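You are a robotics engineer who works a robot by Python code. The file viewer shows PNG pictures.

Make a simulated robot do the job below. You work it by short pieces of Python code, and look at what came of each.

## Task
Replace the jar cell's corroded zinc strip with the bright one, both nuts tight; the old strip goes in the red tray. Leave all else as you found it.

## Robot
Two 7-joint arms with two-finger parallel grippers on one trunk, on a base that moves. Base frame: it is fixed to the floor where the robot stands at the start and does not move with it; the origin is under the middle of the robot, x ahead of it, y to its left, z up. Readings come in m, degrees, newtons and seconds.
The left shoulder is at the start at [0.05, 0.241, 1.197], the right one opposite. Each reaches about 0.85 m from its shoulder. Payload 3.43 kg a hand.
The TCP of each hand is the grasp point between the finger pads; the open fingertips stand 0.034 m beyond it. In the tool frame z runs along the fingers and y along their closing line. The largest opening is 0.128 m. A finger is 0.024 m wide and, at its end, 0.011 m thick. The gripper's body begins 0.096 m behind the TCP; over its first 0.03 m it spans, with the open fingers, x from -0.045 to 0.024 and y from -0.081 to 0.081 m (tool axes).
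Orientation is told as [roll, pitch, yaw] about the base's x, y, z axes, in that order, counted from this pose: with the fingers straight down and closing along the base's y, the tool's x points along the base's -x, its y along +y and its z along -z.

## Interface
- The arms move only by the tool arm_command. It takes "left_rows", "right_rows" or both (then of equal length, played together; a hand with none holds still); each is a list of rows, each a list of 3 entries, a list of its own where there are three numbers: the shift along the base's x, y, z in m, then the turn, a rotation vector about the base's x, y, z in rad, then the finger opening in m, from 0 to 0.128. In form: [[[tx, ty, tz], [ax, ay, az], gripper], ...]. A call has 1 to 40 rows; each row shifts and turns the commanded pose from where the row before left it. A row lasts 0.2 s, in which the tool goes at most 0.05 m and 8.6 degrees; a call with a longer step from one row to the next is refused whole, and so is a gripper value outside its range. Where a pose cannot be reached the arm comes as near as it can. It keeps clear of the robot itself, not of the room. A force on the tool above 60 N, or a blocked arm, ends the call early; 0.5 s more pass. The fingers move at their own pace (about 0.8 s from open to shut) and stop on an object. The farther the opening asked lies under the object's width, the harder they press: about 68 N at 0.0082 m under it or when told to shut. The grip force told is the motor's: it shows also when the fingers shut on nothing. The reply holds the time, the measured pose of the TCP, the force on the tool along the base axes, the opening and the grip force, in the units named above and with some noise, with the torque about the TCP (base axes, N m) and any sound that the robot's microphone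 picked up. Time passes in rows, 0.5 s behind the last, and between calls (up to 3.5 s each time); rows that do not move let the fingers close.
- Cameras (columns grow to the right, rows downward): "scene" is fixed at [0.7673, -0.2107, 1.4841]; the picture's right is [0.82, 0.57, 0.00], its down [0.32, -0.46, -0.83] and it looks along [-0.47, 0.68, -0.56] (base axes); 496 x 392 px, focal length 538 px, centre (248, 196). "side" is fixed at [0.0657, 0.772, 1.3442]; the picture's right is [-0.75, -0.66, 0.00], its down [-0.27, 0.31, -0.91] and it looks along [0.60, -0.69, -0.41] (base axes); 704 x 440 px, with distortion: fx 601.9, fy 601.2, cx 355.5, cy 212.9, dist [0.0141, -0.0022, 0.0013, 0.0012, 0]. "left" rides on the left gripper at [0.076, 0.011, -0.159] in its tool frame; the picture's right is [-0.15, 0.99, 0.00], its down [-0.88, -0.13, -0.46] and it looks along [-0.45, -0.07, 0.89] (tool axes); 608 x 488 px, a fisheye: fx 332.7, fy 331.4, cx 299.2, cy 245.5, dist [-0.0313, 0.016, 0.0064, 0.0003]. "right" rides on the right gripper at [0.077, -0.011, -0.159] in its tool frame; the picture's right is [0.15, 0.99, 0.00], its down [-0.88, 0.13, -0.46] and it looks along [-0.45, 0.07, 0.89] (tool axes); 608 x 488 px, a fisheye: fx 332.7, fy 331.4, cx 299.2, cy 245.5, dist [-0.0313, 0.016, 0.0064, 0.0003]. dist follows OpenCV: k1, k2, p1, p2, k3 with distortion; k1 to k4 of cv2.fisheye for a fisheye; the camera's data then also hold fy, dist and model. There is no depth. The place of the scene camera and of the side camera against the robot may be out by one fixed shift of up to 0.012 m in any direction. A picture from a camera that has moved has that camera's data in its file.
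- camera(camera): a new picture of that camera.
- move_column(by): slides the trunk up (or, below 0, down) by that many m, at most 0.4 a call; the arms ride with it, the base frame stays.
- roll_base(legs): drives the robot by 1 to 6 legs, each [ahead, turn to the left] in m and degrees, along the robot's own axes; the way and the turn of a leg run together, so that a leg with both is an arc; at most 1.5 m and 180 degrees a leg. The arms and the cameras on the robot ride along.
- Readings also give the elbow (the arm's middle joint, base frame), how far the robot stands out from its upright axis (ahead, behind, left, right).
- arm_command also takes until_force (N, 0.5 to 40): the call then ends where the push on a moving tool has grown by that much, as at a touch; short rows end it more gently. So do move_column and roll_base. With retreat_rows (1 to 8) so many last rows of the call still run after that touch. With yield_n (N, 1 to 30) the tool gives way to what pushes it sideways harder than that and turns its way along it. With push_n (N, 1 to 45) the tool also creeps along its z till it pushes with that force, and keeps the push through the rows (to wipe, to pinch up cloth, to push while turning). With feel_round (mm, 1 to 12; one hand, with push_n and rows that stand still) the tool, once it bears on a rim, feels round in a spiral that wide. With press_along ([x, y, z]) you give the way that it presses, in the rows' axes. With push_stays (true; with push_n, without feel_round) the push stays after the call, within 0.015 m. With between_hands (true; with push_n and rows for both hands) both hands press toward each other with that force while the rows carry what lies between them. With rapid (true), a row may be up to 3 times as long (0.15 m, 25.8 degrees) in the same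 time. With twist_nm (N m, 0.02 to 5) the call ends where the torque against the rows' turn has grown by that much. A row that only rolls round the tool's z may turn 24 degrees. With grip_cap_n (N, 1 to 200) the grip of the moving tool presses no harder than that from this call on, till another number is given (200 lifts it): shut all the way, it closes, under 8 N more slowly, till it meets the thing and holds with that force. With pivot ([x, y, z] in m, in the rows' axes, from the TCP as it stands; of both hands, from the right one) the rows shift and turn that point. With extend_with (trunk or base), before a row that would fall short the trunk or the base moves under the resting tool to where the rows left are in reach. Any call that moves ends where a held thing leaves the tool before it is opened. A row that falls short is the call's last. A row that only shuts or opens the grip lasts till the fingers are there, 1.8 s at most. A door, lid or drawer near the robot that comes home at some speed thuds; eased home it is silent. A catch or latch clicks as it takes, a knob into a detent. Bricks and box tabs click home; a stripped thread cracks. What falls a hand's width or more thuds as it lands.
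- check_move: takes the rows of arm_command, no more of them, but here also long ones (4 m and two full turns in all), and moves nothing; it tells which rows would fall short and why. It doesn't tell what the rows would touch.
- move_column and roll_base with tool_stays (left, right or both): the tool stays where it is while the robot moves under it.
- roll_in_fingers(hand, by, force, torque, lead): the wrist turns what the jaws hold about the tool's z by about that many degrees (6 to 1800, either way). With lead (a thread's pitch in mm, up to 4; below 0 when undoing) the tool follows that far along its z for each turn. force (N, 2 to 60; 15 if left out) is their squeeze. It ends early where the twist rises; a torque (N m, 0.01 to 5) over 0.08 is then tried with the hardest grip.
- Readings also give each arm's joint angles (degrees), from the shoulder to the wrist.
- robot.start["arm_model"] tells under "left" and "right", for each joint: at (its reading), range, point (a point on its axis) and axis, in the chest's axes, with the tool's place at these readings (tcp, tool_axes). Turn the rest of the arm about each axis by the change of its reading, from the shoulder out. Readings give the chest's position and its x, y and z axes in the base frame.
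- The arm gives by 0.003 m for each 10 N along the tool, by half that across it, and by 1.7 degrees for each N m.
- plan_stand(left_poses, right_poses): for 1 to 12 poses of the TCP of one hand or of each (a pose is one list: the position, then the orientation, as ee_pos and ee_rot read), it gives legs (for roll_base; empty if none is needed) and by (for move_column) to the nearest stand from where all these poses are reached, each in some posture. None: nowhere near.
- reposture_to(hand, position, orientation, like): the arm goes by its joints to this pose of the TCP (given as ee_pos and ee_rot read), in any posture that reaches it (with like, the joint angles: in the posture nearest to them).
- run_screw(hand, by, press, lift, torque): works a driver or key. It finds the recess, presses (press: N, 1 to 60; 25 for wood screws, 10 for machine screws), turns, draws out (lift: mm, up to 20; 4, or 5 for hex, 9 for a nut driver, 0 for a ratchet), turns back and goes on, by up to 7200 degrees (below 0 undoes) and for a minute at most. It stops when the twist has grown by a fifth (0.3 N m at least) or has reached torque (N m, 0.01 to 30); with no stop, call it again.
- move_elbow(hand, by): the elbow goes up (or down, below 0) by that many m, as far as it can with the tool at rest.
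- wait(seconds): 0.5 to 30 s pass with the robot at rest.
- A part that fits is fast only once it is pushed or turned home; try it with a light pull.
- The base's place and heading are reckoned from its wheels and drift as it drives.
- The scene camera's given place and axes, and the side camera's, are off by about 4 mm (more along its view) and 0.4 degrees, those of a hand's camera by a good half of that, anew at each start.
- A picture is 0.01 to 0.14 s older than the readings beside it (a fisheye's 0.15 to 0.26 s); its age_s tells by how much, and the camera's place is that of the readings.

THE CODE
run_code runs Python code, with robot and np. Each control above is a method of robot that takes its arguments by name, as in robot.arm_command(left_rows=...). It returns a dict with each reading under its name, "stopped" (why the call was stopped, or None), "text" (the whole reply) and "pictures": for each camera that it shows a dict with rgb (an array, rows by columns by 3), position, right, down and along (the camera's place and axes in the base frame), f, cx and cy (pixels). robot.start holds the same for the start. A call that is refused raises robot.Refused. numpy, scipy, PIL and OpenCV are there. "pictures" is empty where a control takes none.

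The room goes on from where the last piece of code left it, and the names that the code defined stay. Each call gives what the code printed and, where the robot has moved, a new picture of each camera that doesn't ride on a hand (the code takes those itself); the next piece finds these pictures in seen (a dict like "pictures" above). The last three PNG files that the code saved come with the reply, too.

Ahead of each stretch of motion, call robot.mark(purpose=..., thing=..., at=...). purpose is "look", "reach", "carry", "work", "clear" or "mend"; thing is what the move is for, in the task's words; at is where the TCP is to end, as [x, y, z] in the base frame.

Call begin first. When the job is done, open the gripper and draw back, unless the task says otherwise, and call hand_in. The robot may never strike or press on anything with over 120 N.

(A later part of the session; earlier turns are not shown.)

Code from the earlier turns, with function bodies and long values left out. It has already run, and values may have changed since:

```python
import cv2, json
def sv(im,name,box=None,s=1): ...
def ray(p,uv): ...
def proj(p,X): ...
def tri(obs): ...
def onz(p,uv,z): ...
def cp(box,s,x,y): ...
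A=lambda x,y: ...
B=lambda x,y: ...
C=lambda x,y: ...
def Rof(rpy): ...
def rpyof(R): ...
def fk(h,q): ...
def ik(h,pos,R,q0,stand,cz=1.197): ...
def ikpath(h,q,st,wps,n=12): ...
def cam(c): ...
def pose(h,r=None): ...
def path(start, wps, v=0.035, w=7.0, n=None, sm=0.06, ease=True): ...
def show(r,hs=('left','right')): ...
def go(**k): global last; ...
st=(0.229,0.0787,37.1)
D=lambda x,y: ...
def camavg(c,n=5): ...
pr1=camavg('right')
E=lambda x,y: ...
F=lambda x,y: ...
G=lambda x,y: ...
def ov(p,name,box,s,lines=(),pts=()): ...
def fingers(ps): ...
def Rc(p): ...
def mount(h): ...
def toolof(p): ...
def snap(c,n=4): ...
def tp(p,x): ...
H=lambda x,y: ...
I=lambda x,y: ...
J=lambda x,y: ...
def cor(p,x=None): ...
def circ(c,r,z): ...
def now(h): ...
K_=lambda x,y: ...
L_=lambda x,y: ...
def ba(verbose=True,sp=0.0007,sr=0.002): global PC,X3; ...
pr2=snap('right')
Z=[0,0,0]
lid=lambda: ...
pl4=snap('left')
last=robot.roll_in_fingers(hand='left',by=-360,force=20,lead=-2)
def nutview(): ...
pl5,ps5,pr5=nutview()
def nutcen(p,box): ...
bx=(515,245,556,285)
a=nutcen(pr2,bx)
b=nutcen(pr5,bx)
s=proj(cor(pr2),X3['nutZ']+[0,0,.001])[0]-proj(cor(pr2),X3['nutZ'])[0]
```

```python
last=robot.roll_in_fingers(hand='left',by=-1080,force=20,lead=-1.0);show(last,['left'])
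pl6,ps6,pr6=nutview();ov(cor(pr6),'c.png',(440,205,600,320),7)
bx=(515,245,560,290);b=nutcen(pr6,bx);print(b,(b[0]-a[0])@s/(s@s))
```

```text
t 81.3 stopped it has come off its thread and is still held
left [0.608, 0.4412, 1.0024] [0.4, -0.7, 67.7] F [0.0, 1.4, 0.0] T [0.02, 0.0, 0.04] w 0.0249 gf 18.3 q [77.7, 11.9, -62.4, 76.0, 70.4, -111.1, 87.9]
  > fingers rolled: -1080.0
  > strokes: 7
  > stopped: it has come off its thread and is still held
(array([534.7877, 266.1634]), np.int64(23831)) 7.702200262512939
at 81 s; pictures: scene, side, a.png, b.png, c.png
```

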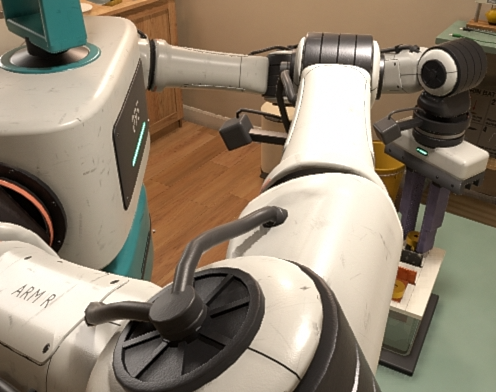

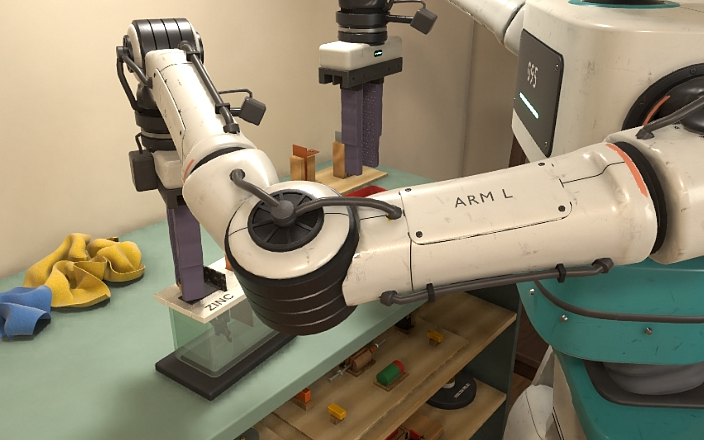

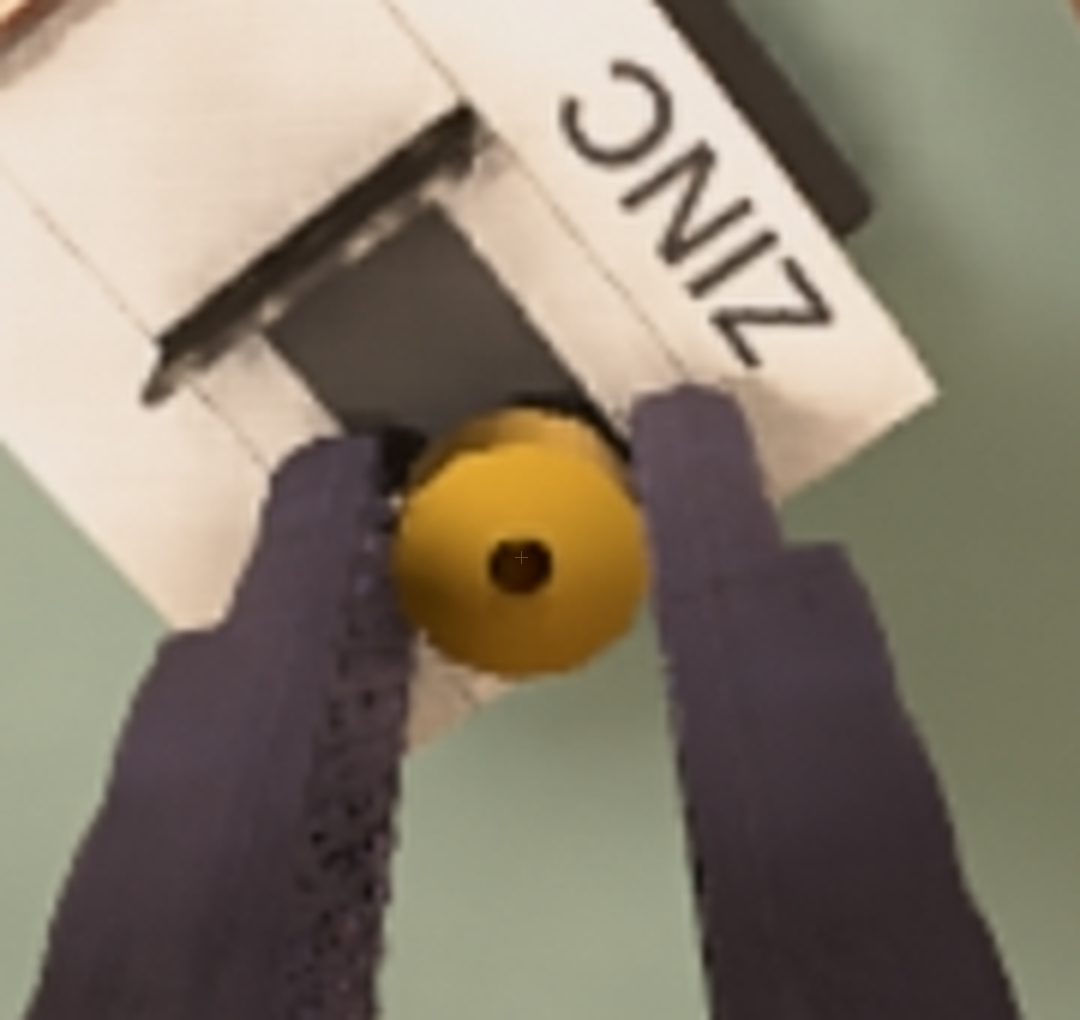

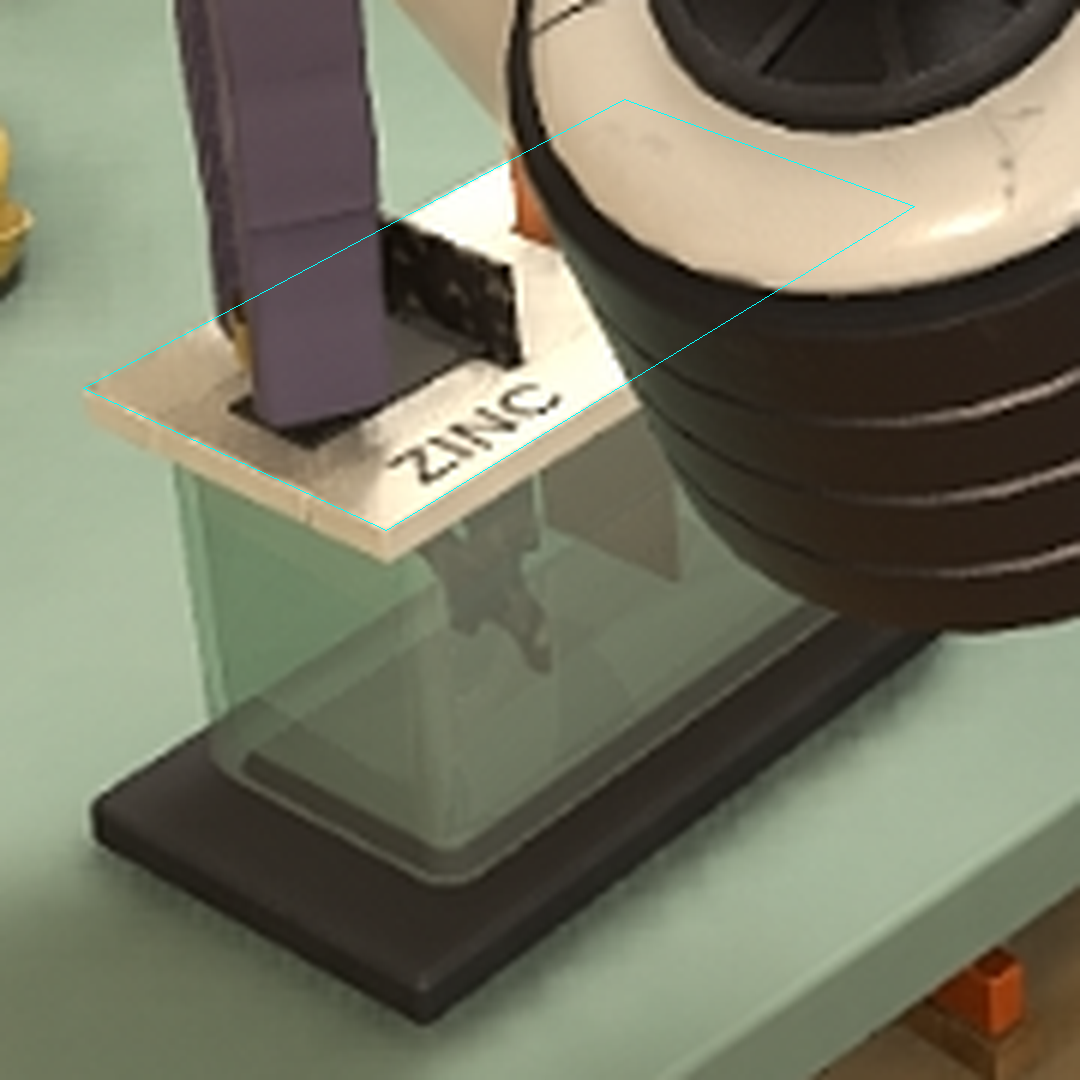

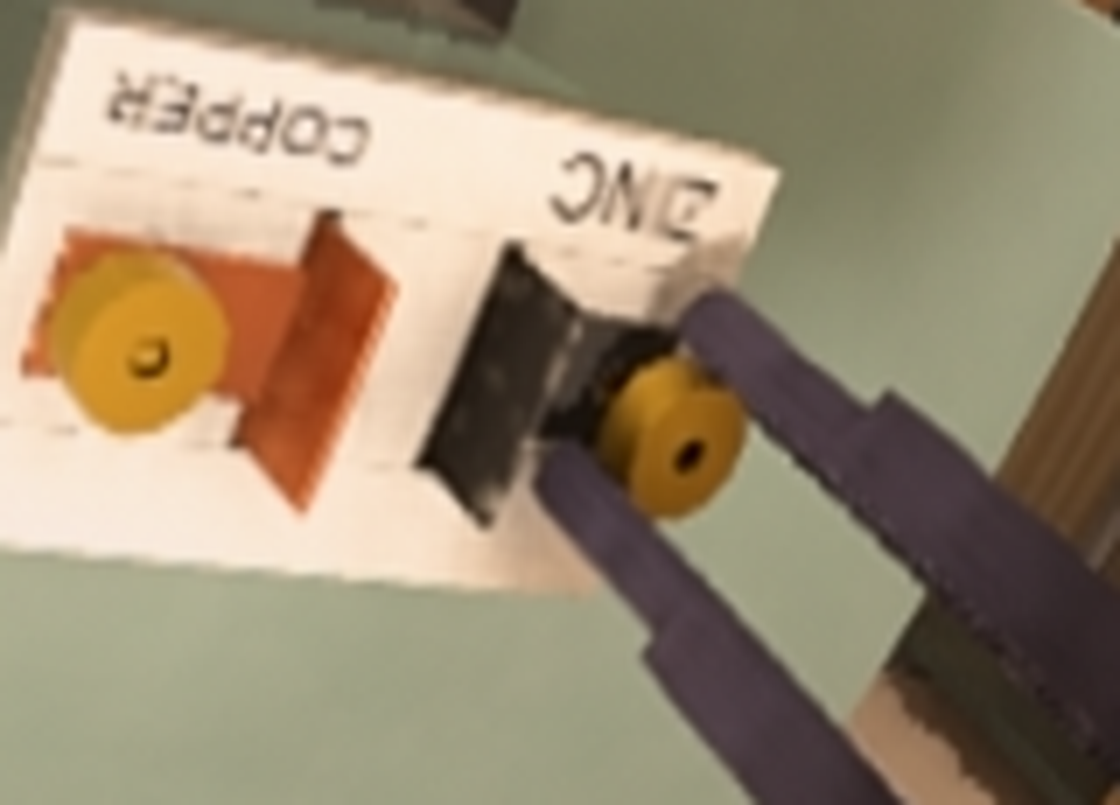

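```python
LW=[0.555,0.64,1.06]
robot.mark(purpose='carry',thing='nut of the zinc strip (hold it aside)',at=LW)
go(left_rows=[[[0,0,0.004],Z,0.0]]*4,grip_cap_n=30,until_force=7)
if last['stopped'] is None and abs(last['left_contact_force'][2])<3:
    go(left_rows=[[[0,0.002,0.012],Z,0.0],[[0,0.006,0.02],Z,0.0],[[0,0.012,0.015],Z,0.0]])
    q,e,pts=ik('left',LW,Rof([0,0,5]),np.array([120,25,-125,60,130,-75,0.]),st);print(q,e,pts[3])
    pl7=snap('left');pr7=snap('right')
    ov(cor(pl7),'a.png',(210,100,390,270),6);ov(cor(pr7),'c.png',(440,205,600,320),7)
```

```text
t 82.6 stopped None
left [0.6072, 0.4422, 1.0203] [0.4, -0.8, 67.7] F [0.1, -0.3, -0.3] T [0.01, 0.01, 0.0] w 0.025 gf 26.8 q [83.7, 13.4, -68.5, 75.3, 77.7, -108.1, 89.2]
  > left joints allow a turn about the tool's z of: [260.0, -80.0]
t 83.7 stopped None
left [0.6086, 0.463, 1.0651] [0.5, -0.8, 67.6] F [0.4, -0.7, -0.7] T [0.0, 0.01, 0.03] w 0.025 gf 25.6 q [93.6, 14.9, -75.3, 70.4, 87.3, -106.3, 86.0]
  > left joints allow a turn about the tool's z of: [250.0, -80.0]
[ 117.1729   22.9937 -129.2028   55.8758  126.1594  -83.3833  -10.1472] 0.0003191441502004739 [0.2703 0.5462 1.3188]
at 84 s; pictures: scene, side, a.png, c.png
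```

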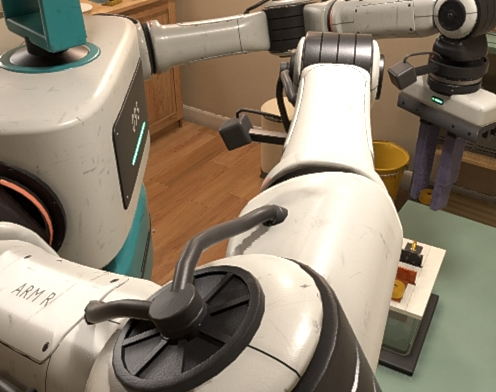

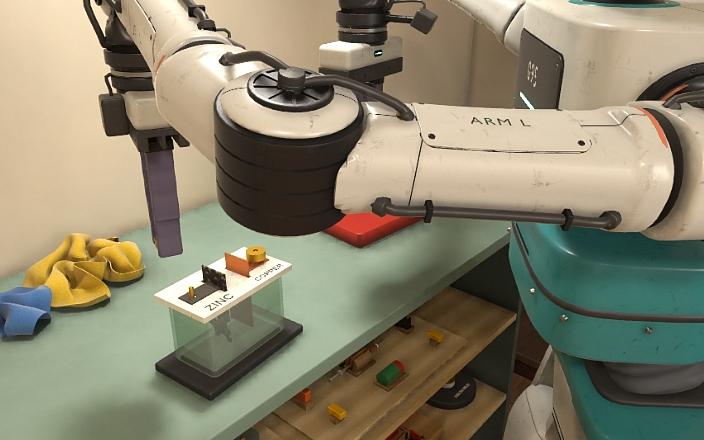

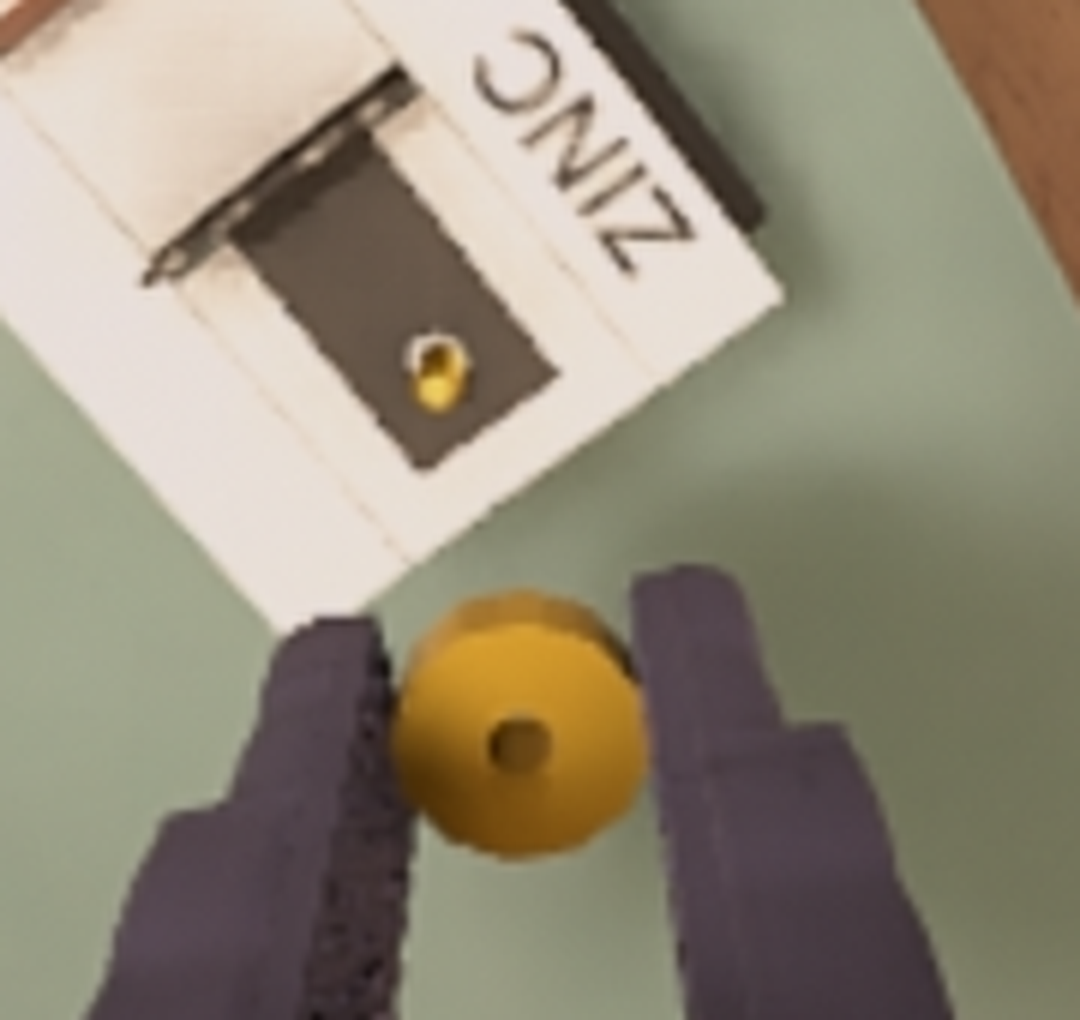

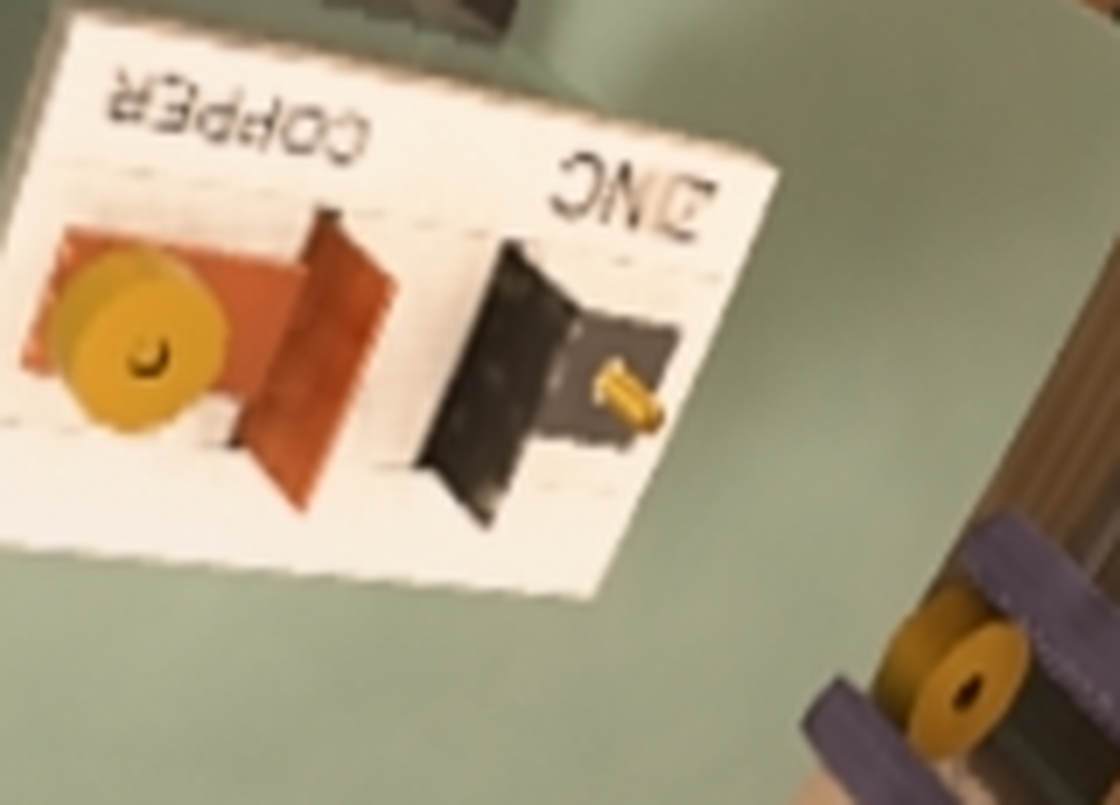

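```python
last=robot.reposture_to(hand='left',position=LW,orientation=[0,0,5],like=q.tolist());show(last,['left'])
SZ=np.array([0.6117,0.4075,0.9965])
robot.mark(purpose='reach',thing='corroded zinc strip',at=SZ.tolist())
Rs=Rof([0,0,6.2])
CR=(np.array([0.59,0.16,1.08])+np.array([0.0005,-0.0007,-0.0007]),Rof([0.05,0.15,6.3]),0.03)
print(now('right')[0],pose('right')[0])
go(right_rows=path(CR,[(SZ+[0,-0.01,0.07],Rs,0.02),(SZ+[0,0,0.032],Rs,0.02)],v=0.028))
pr8=snap('right');pl8=snap('left');ps8=snap('side')
ov(cor(pr8),'a.png',(190,130,410,300),6,fingers(now('right')));sv(pl8['rgb'],'b.png',s=2);ov(cor(ps8),'c.png',(150,215,300,330),8,fingers(now('right')))
```

```text
t 86.1 stopped None
left [0.5551, 0.6393, 1.0597] [0.3, 0.3, 5.1] F [-0.7, -0.3, -1.5] T [0.02, 0.0, 0.0] w 0.025 gf 26.1 q [114.9, 24.4, -123.2, 55.7, 120.7, -86.0, -8.6]
[0.5905 0.1594 1.0787] [0.5908 0.1597 1.0784]
t 88.9 stopped None
right [0.6115, 0.4094, 1.0271] [0.2, -0.1, 6.3] F [-0.6, -1.2, 0.1] T [0.01, 0.01, 0.02] w 0.0211 gf 0.0 q [105.1, 0.7, -101.0, 65.5, -71.8, 86.5, -86.4]
  > right joints allow a turn about the tool's z of: [270.0, -80.0]
at 89 s; pictures: scene, side, a.png, b.png, c.png
```

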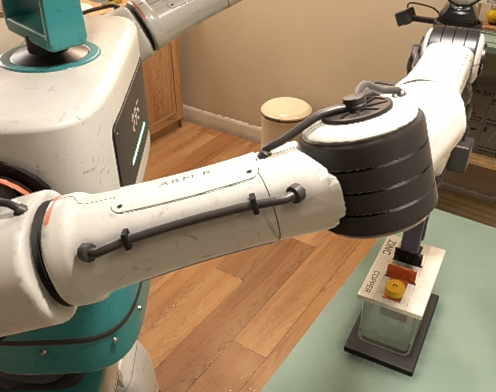

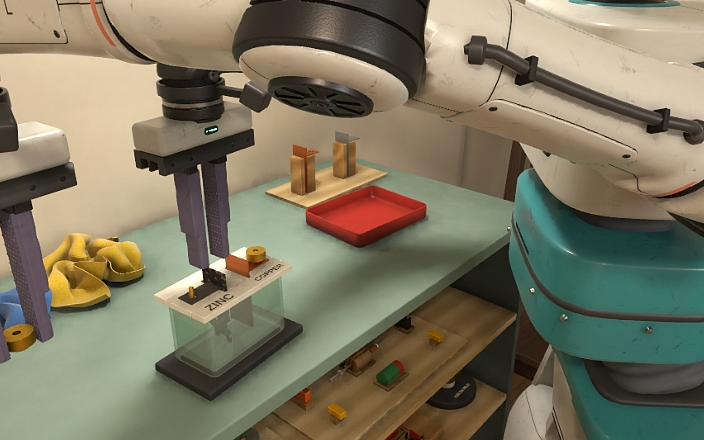

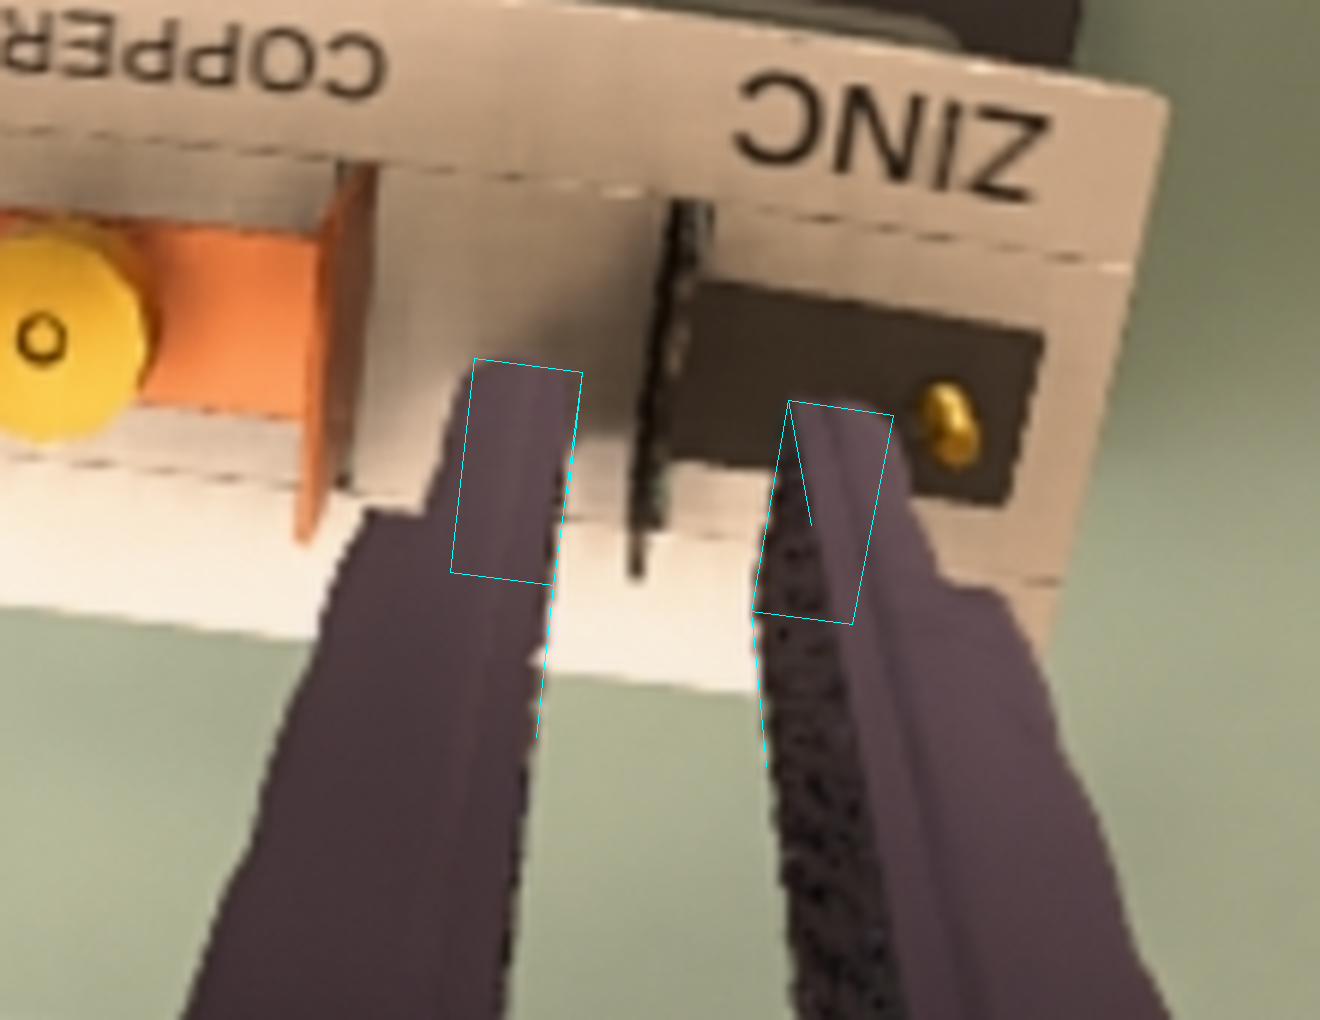

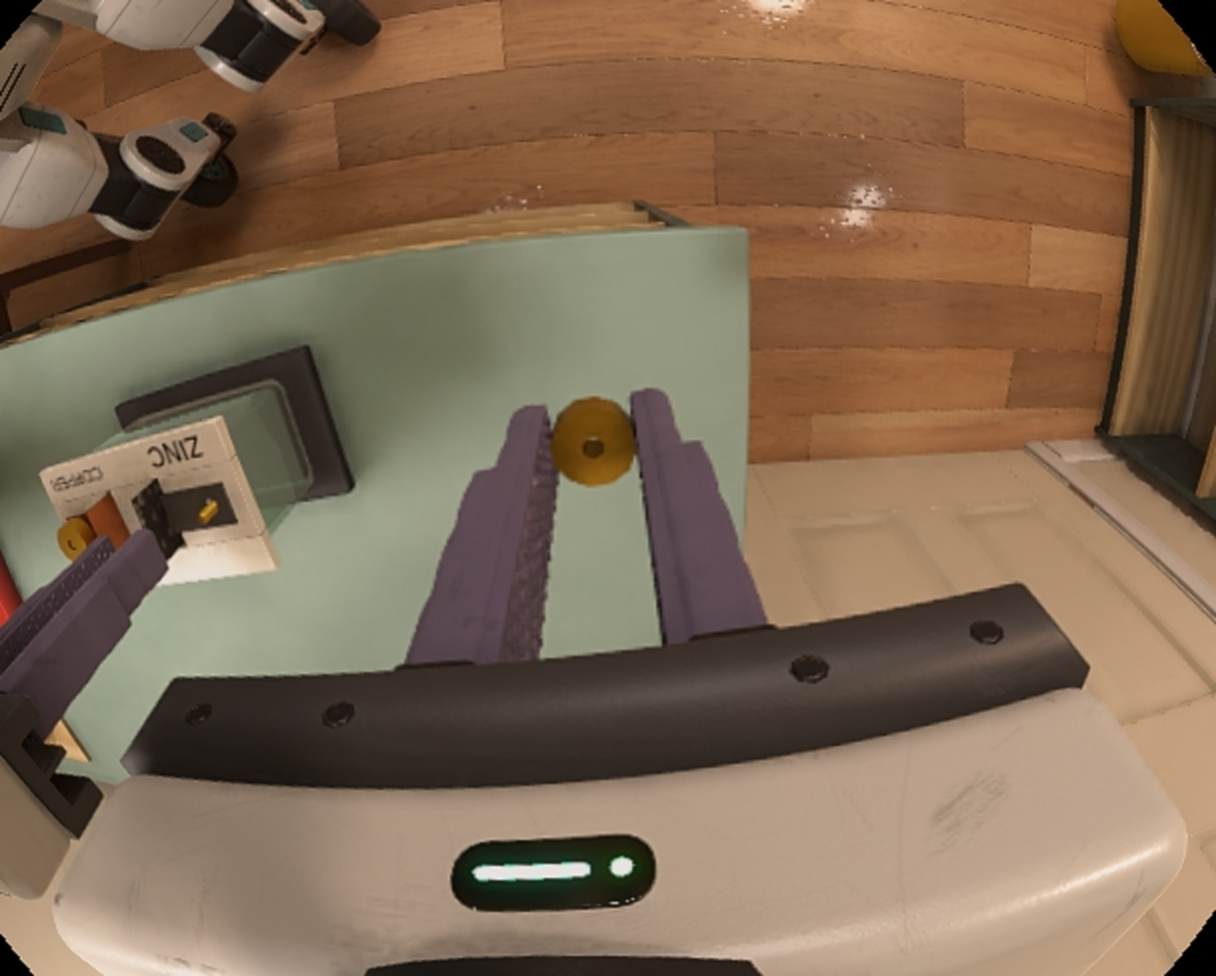

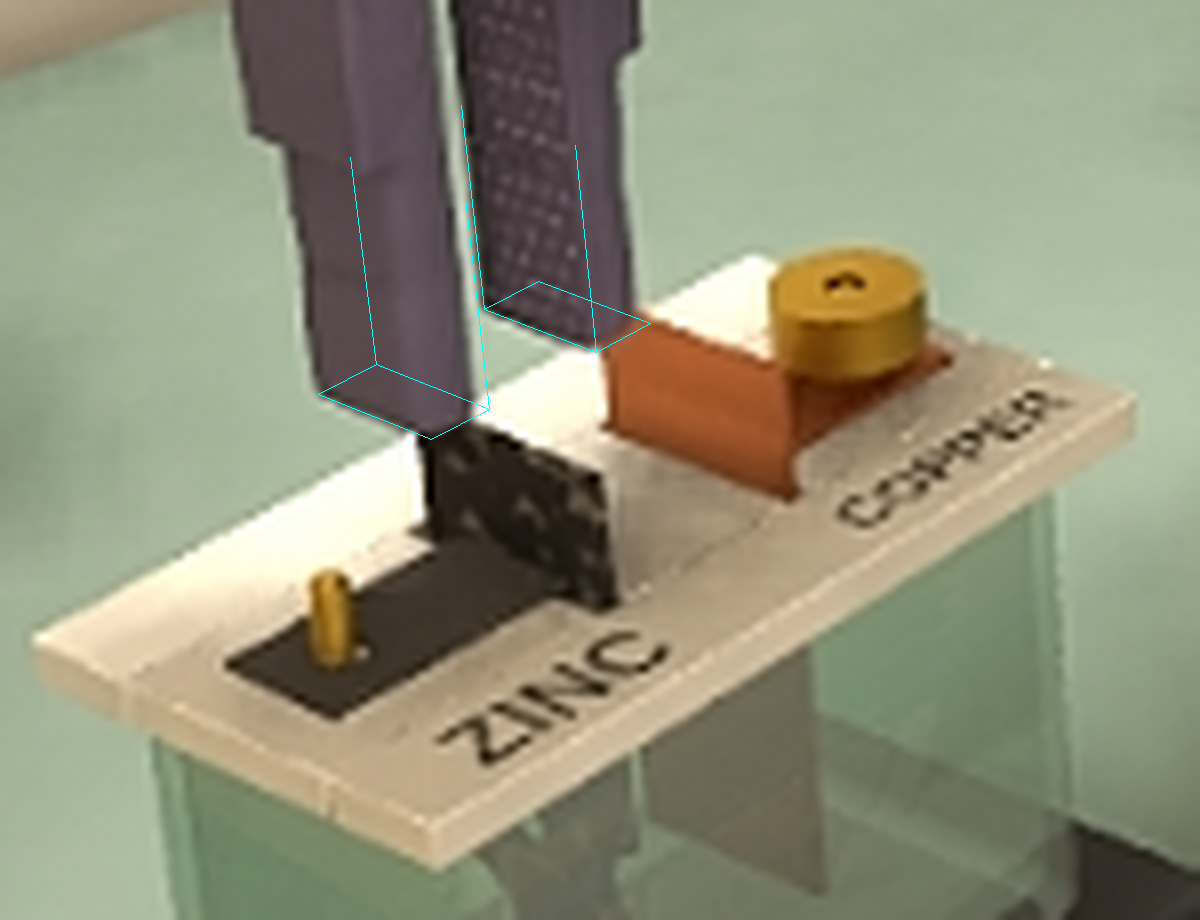

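```python
M_=lambda x,y:cp((190,130),6,x,y)
c=cor(pr8);o,R=toolof(pr8);print(o,rpyof(R))
for n,uv,z in[('slot',(669,196),.9565),('slot',(716,201),.9565),('slot',(665,533),.9565),('slot',(627,528),.9565),('top far',(636,580),.9785),('cu top far',(303,546),.9785),('cu top near',(333,205),.9785),('stud',(958,447),.9715),('nutC',(42,338),.972),('lzn',(1170,102),.9565),('tab',(1047,334),.958),('tab',(1004,508),.958)]:
    X=onz(c,M_(*uv),z);print(n,X,R.T@(X-o))
```

```text
[0.611  0.4087 1.0271] [0.2067 0.0414 6.3094]
slot [0.588  0.4032 0.9565] [ 0.0234 -0.0032  0.0706]
slot [0.5872 0.4086 0.9565] [0.0236 0.0023 0.0706]
slot [0.6298 0.4134 0.9565] [-0.0192  0.0024  0.0706]
slot [0.6303 0.4087 0.9565] [-0.0192 -0.0024  0.0706]
top far [0.6275 0.4093 0.9785] [-0.0164 -0.0014  0.0486]
cu top far [0.6325 0.3715 0.9785] [-0.0173 -0.0396  0.0484]
cu top near [0.5926 0.3672 0.9785] [ 0.0229 -0.0394  0.0485]
stud [0.6049 0.4417 0.9715] [0.0024 0.0333 0.0557]
nutC [0.6169 0.336  0.972 ] [ 0.0021 -0.0731  0.0548]
lzn [0.5607 0.4572 0.9565] [0.0446 0.0534 0.0708]
tab [0.5923 0.4512 0.958 ] [0.0139 0.0441 0.0692]
tab [0.6153 0.4531 0.958 ] [-0.0092  0.0434  0.0692]
at 89 s; pictures: none, as the robot has not moved
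```

```python
go(right_rows=[[[-0.0014,-0.0008,-0.006],Z,0.018],[[-0.0014,-0.0007,-0.010],Z,0.016],[[0,0,-0.009],Z,0.014],[[0,0,-0.005],Z,0.014],[Z,Z,0.0],[Z,Z,0.0],[Z,Z,0.0]],grip_cap_n=45)
pr9=snap('right');ps9=snap('side');pl9=snap('left')
ov(cor(pr9),'a.png',(190,130,410,300),6);ov(cor(ps9),'b.png',(150,215,300,360),7)
print(toolof(pr9)[0])
```

```text
t 90.8 stopped None
right [0.6092, 0.4065, 0.9978] [0.1, 0.0, 6.5] F [-0.2, -0.5, -0.3] T [-0.02, 0.0, 0.0] w 0.001 gf 63.2 q [102.7, 1.2, -102.5, 67.8, -73.6, 83.7, -85.0]
  > left_mean force: [-0.46, -0.07, -0.39]
  > right_mean force: [0.01, -0.03, 0.26]
  > right joints allow a turn about the tool's z of: [270.0, -80.0]
[0.6102 0.406  0.9962]
at 91 s; pictures: scene, side, a.png, b.png
```

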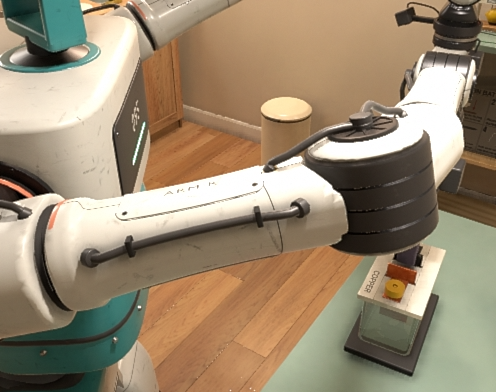

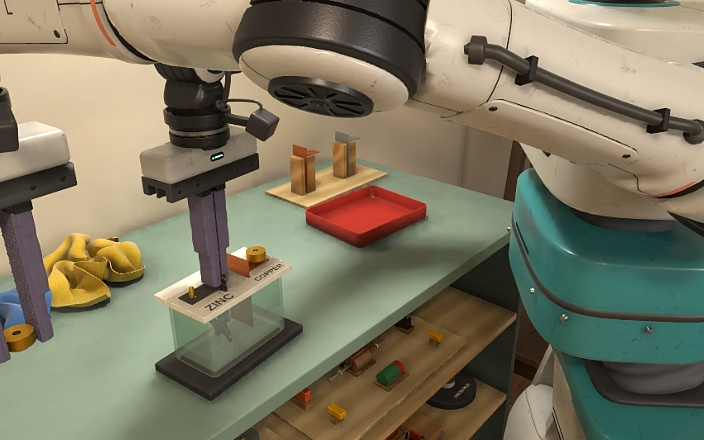

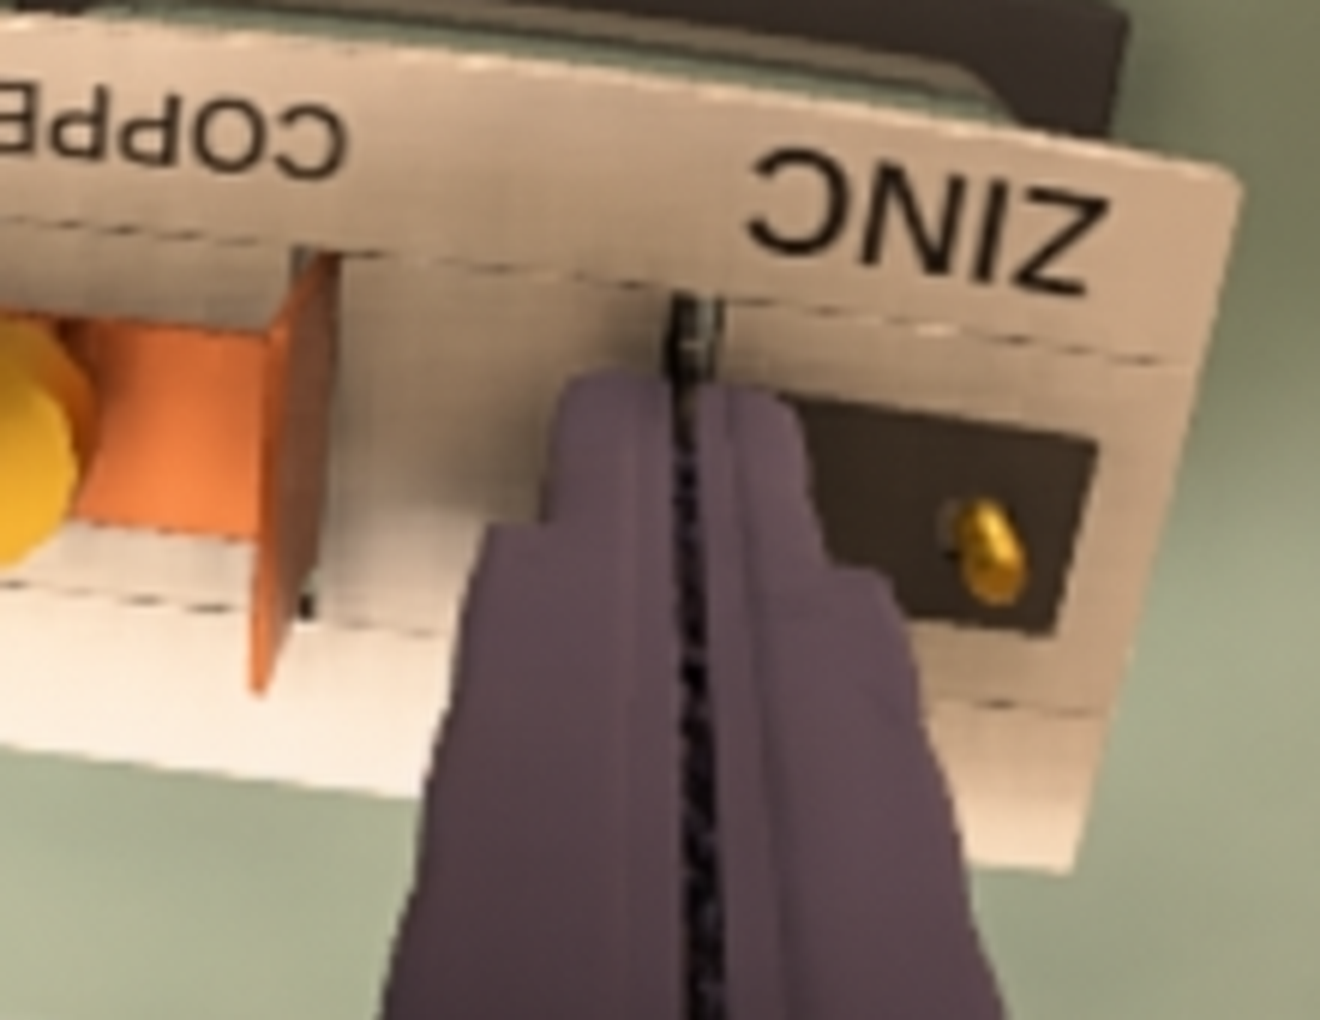

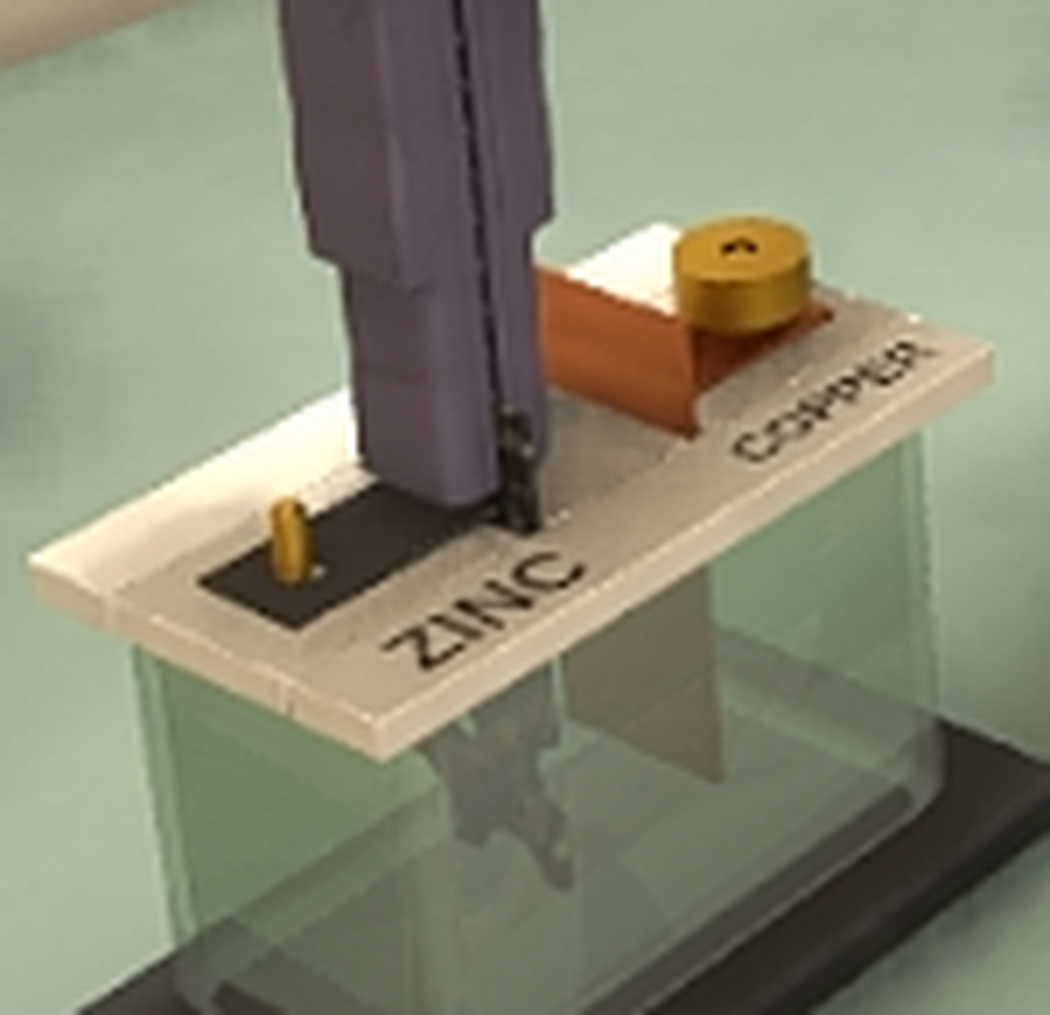

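```python
def onpl(p,uv,X0,n):
    o,d=ray(p,uv);n=np.array(n,float);return o+d*((np.array(X0)-o)@n)/(d@n)
N_=lambda x,y:cp((150,215),7,x,y);ny=np.array([-0.108,0.994,0]);nx=np.array([0.994,0.108,0])
tipz=onpl(cor(ps9),N_(565,890),[0.6117,0.4065,0],ny);cub=onpl(cor(ps9),N_(720,782),X3['ctn'],ny);print(tipz,cub)
up=0.9565-min(tipz[2],cub[2])+0.012;print(up)
robot.mark(purpose='work',thing='corroded zinc strip (draw out of the cell)',at=[0.610,0.408,0.997+up])
n=int(np.ceil((up-0.004)/0.005))
go(right_rows=[[[0.0008,0.0012,0.004],Z,0.0]]+[[[0,0,(up-0.004)/n],Z,0.0]]*n,until_force=8)
pr10=snap('right');ps10=snap('side');pl10=snap('left')
ov(cor(pr10),'a.png',(190,130,410,300),6);ov(cor(ps10),'b.png',(140,180,300,330),7);ov(cor(pl10),'c.png',(0,190,160,340),7)
```

```text
[0.5947 0.4047 0.8806] [0.5983 0.366  0.8817]
0.0878597042481296
t 94.9 stopped None
right [0.6069, 0.406, 1.0857] [0.1, 0.0, 6.5] F [0.3, 0.6, -1.1] T [-0.04, -0.01, -0.01] w 0.001 gf 63.5 q [109.8, 0.0, -97.2, 62.6, -69.2, 92.9, -87.3]
  > right joints allow a turn about the tool's z of: [270.0, -80.0]
at 95 s; pictures: scene, side, a.png, b.png, c.png
```

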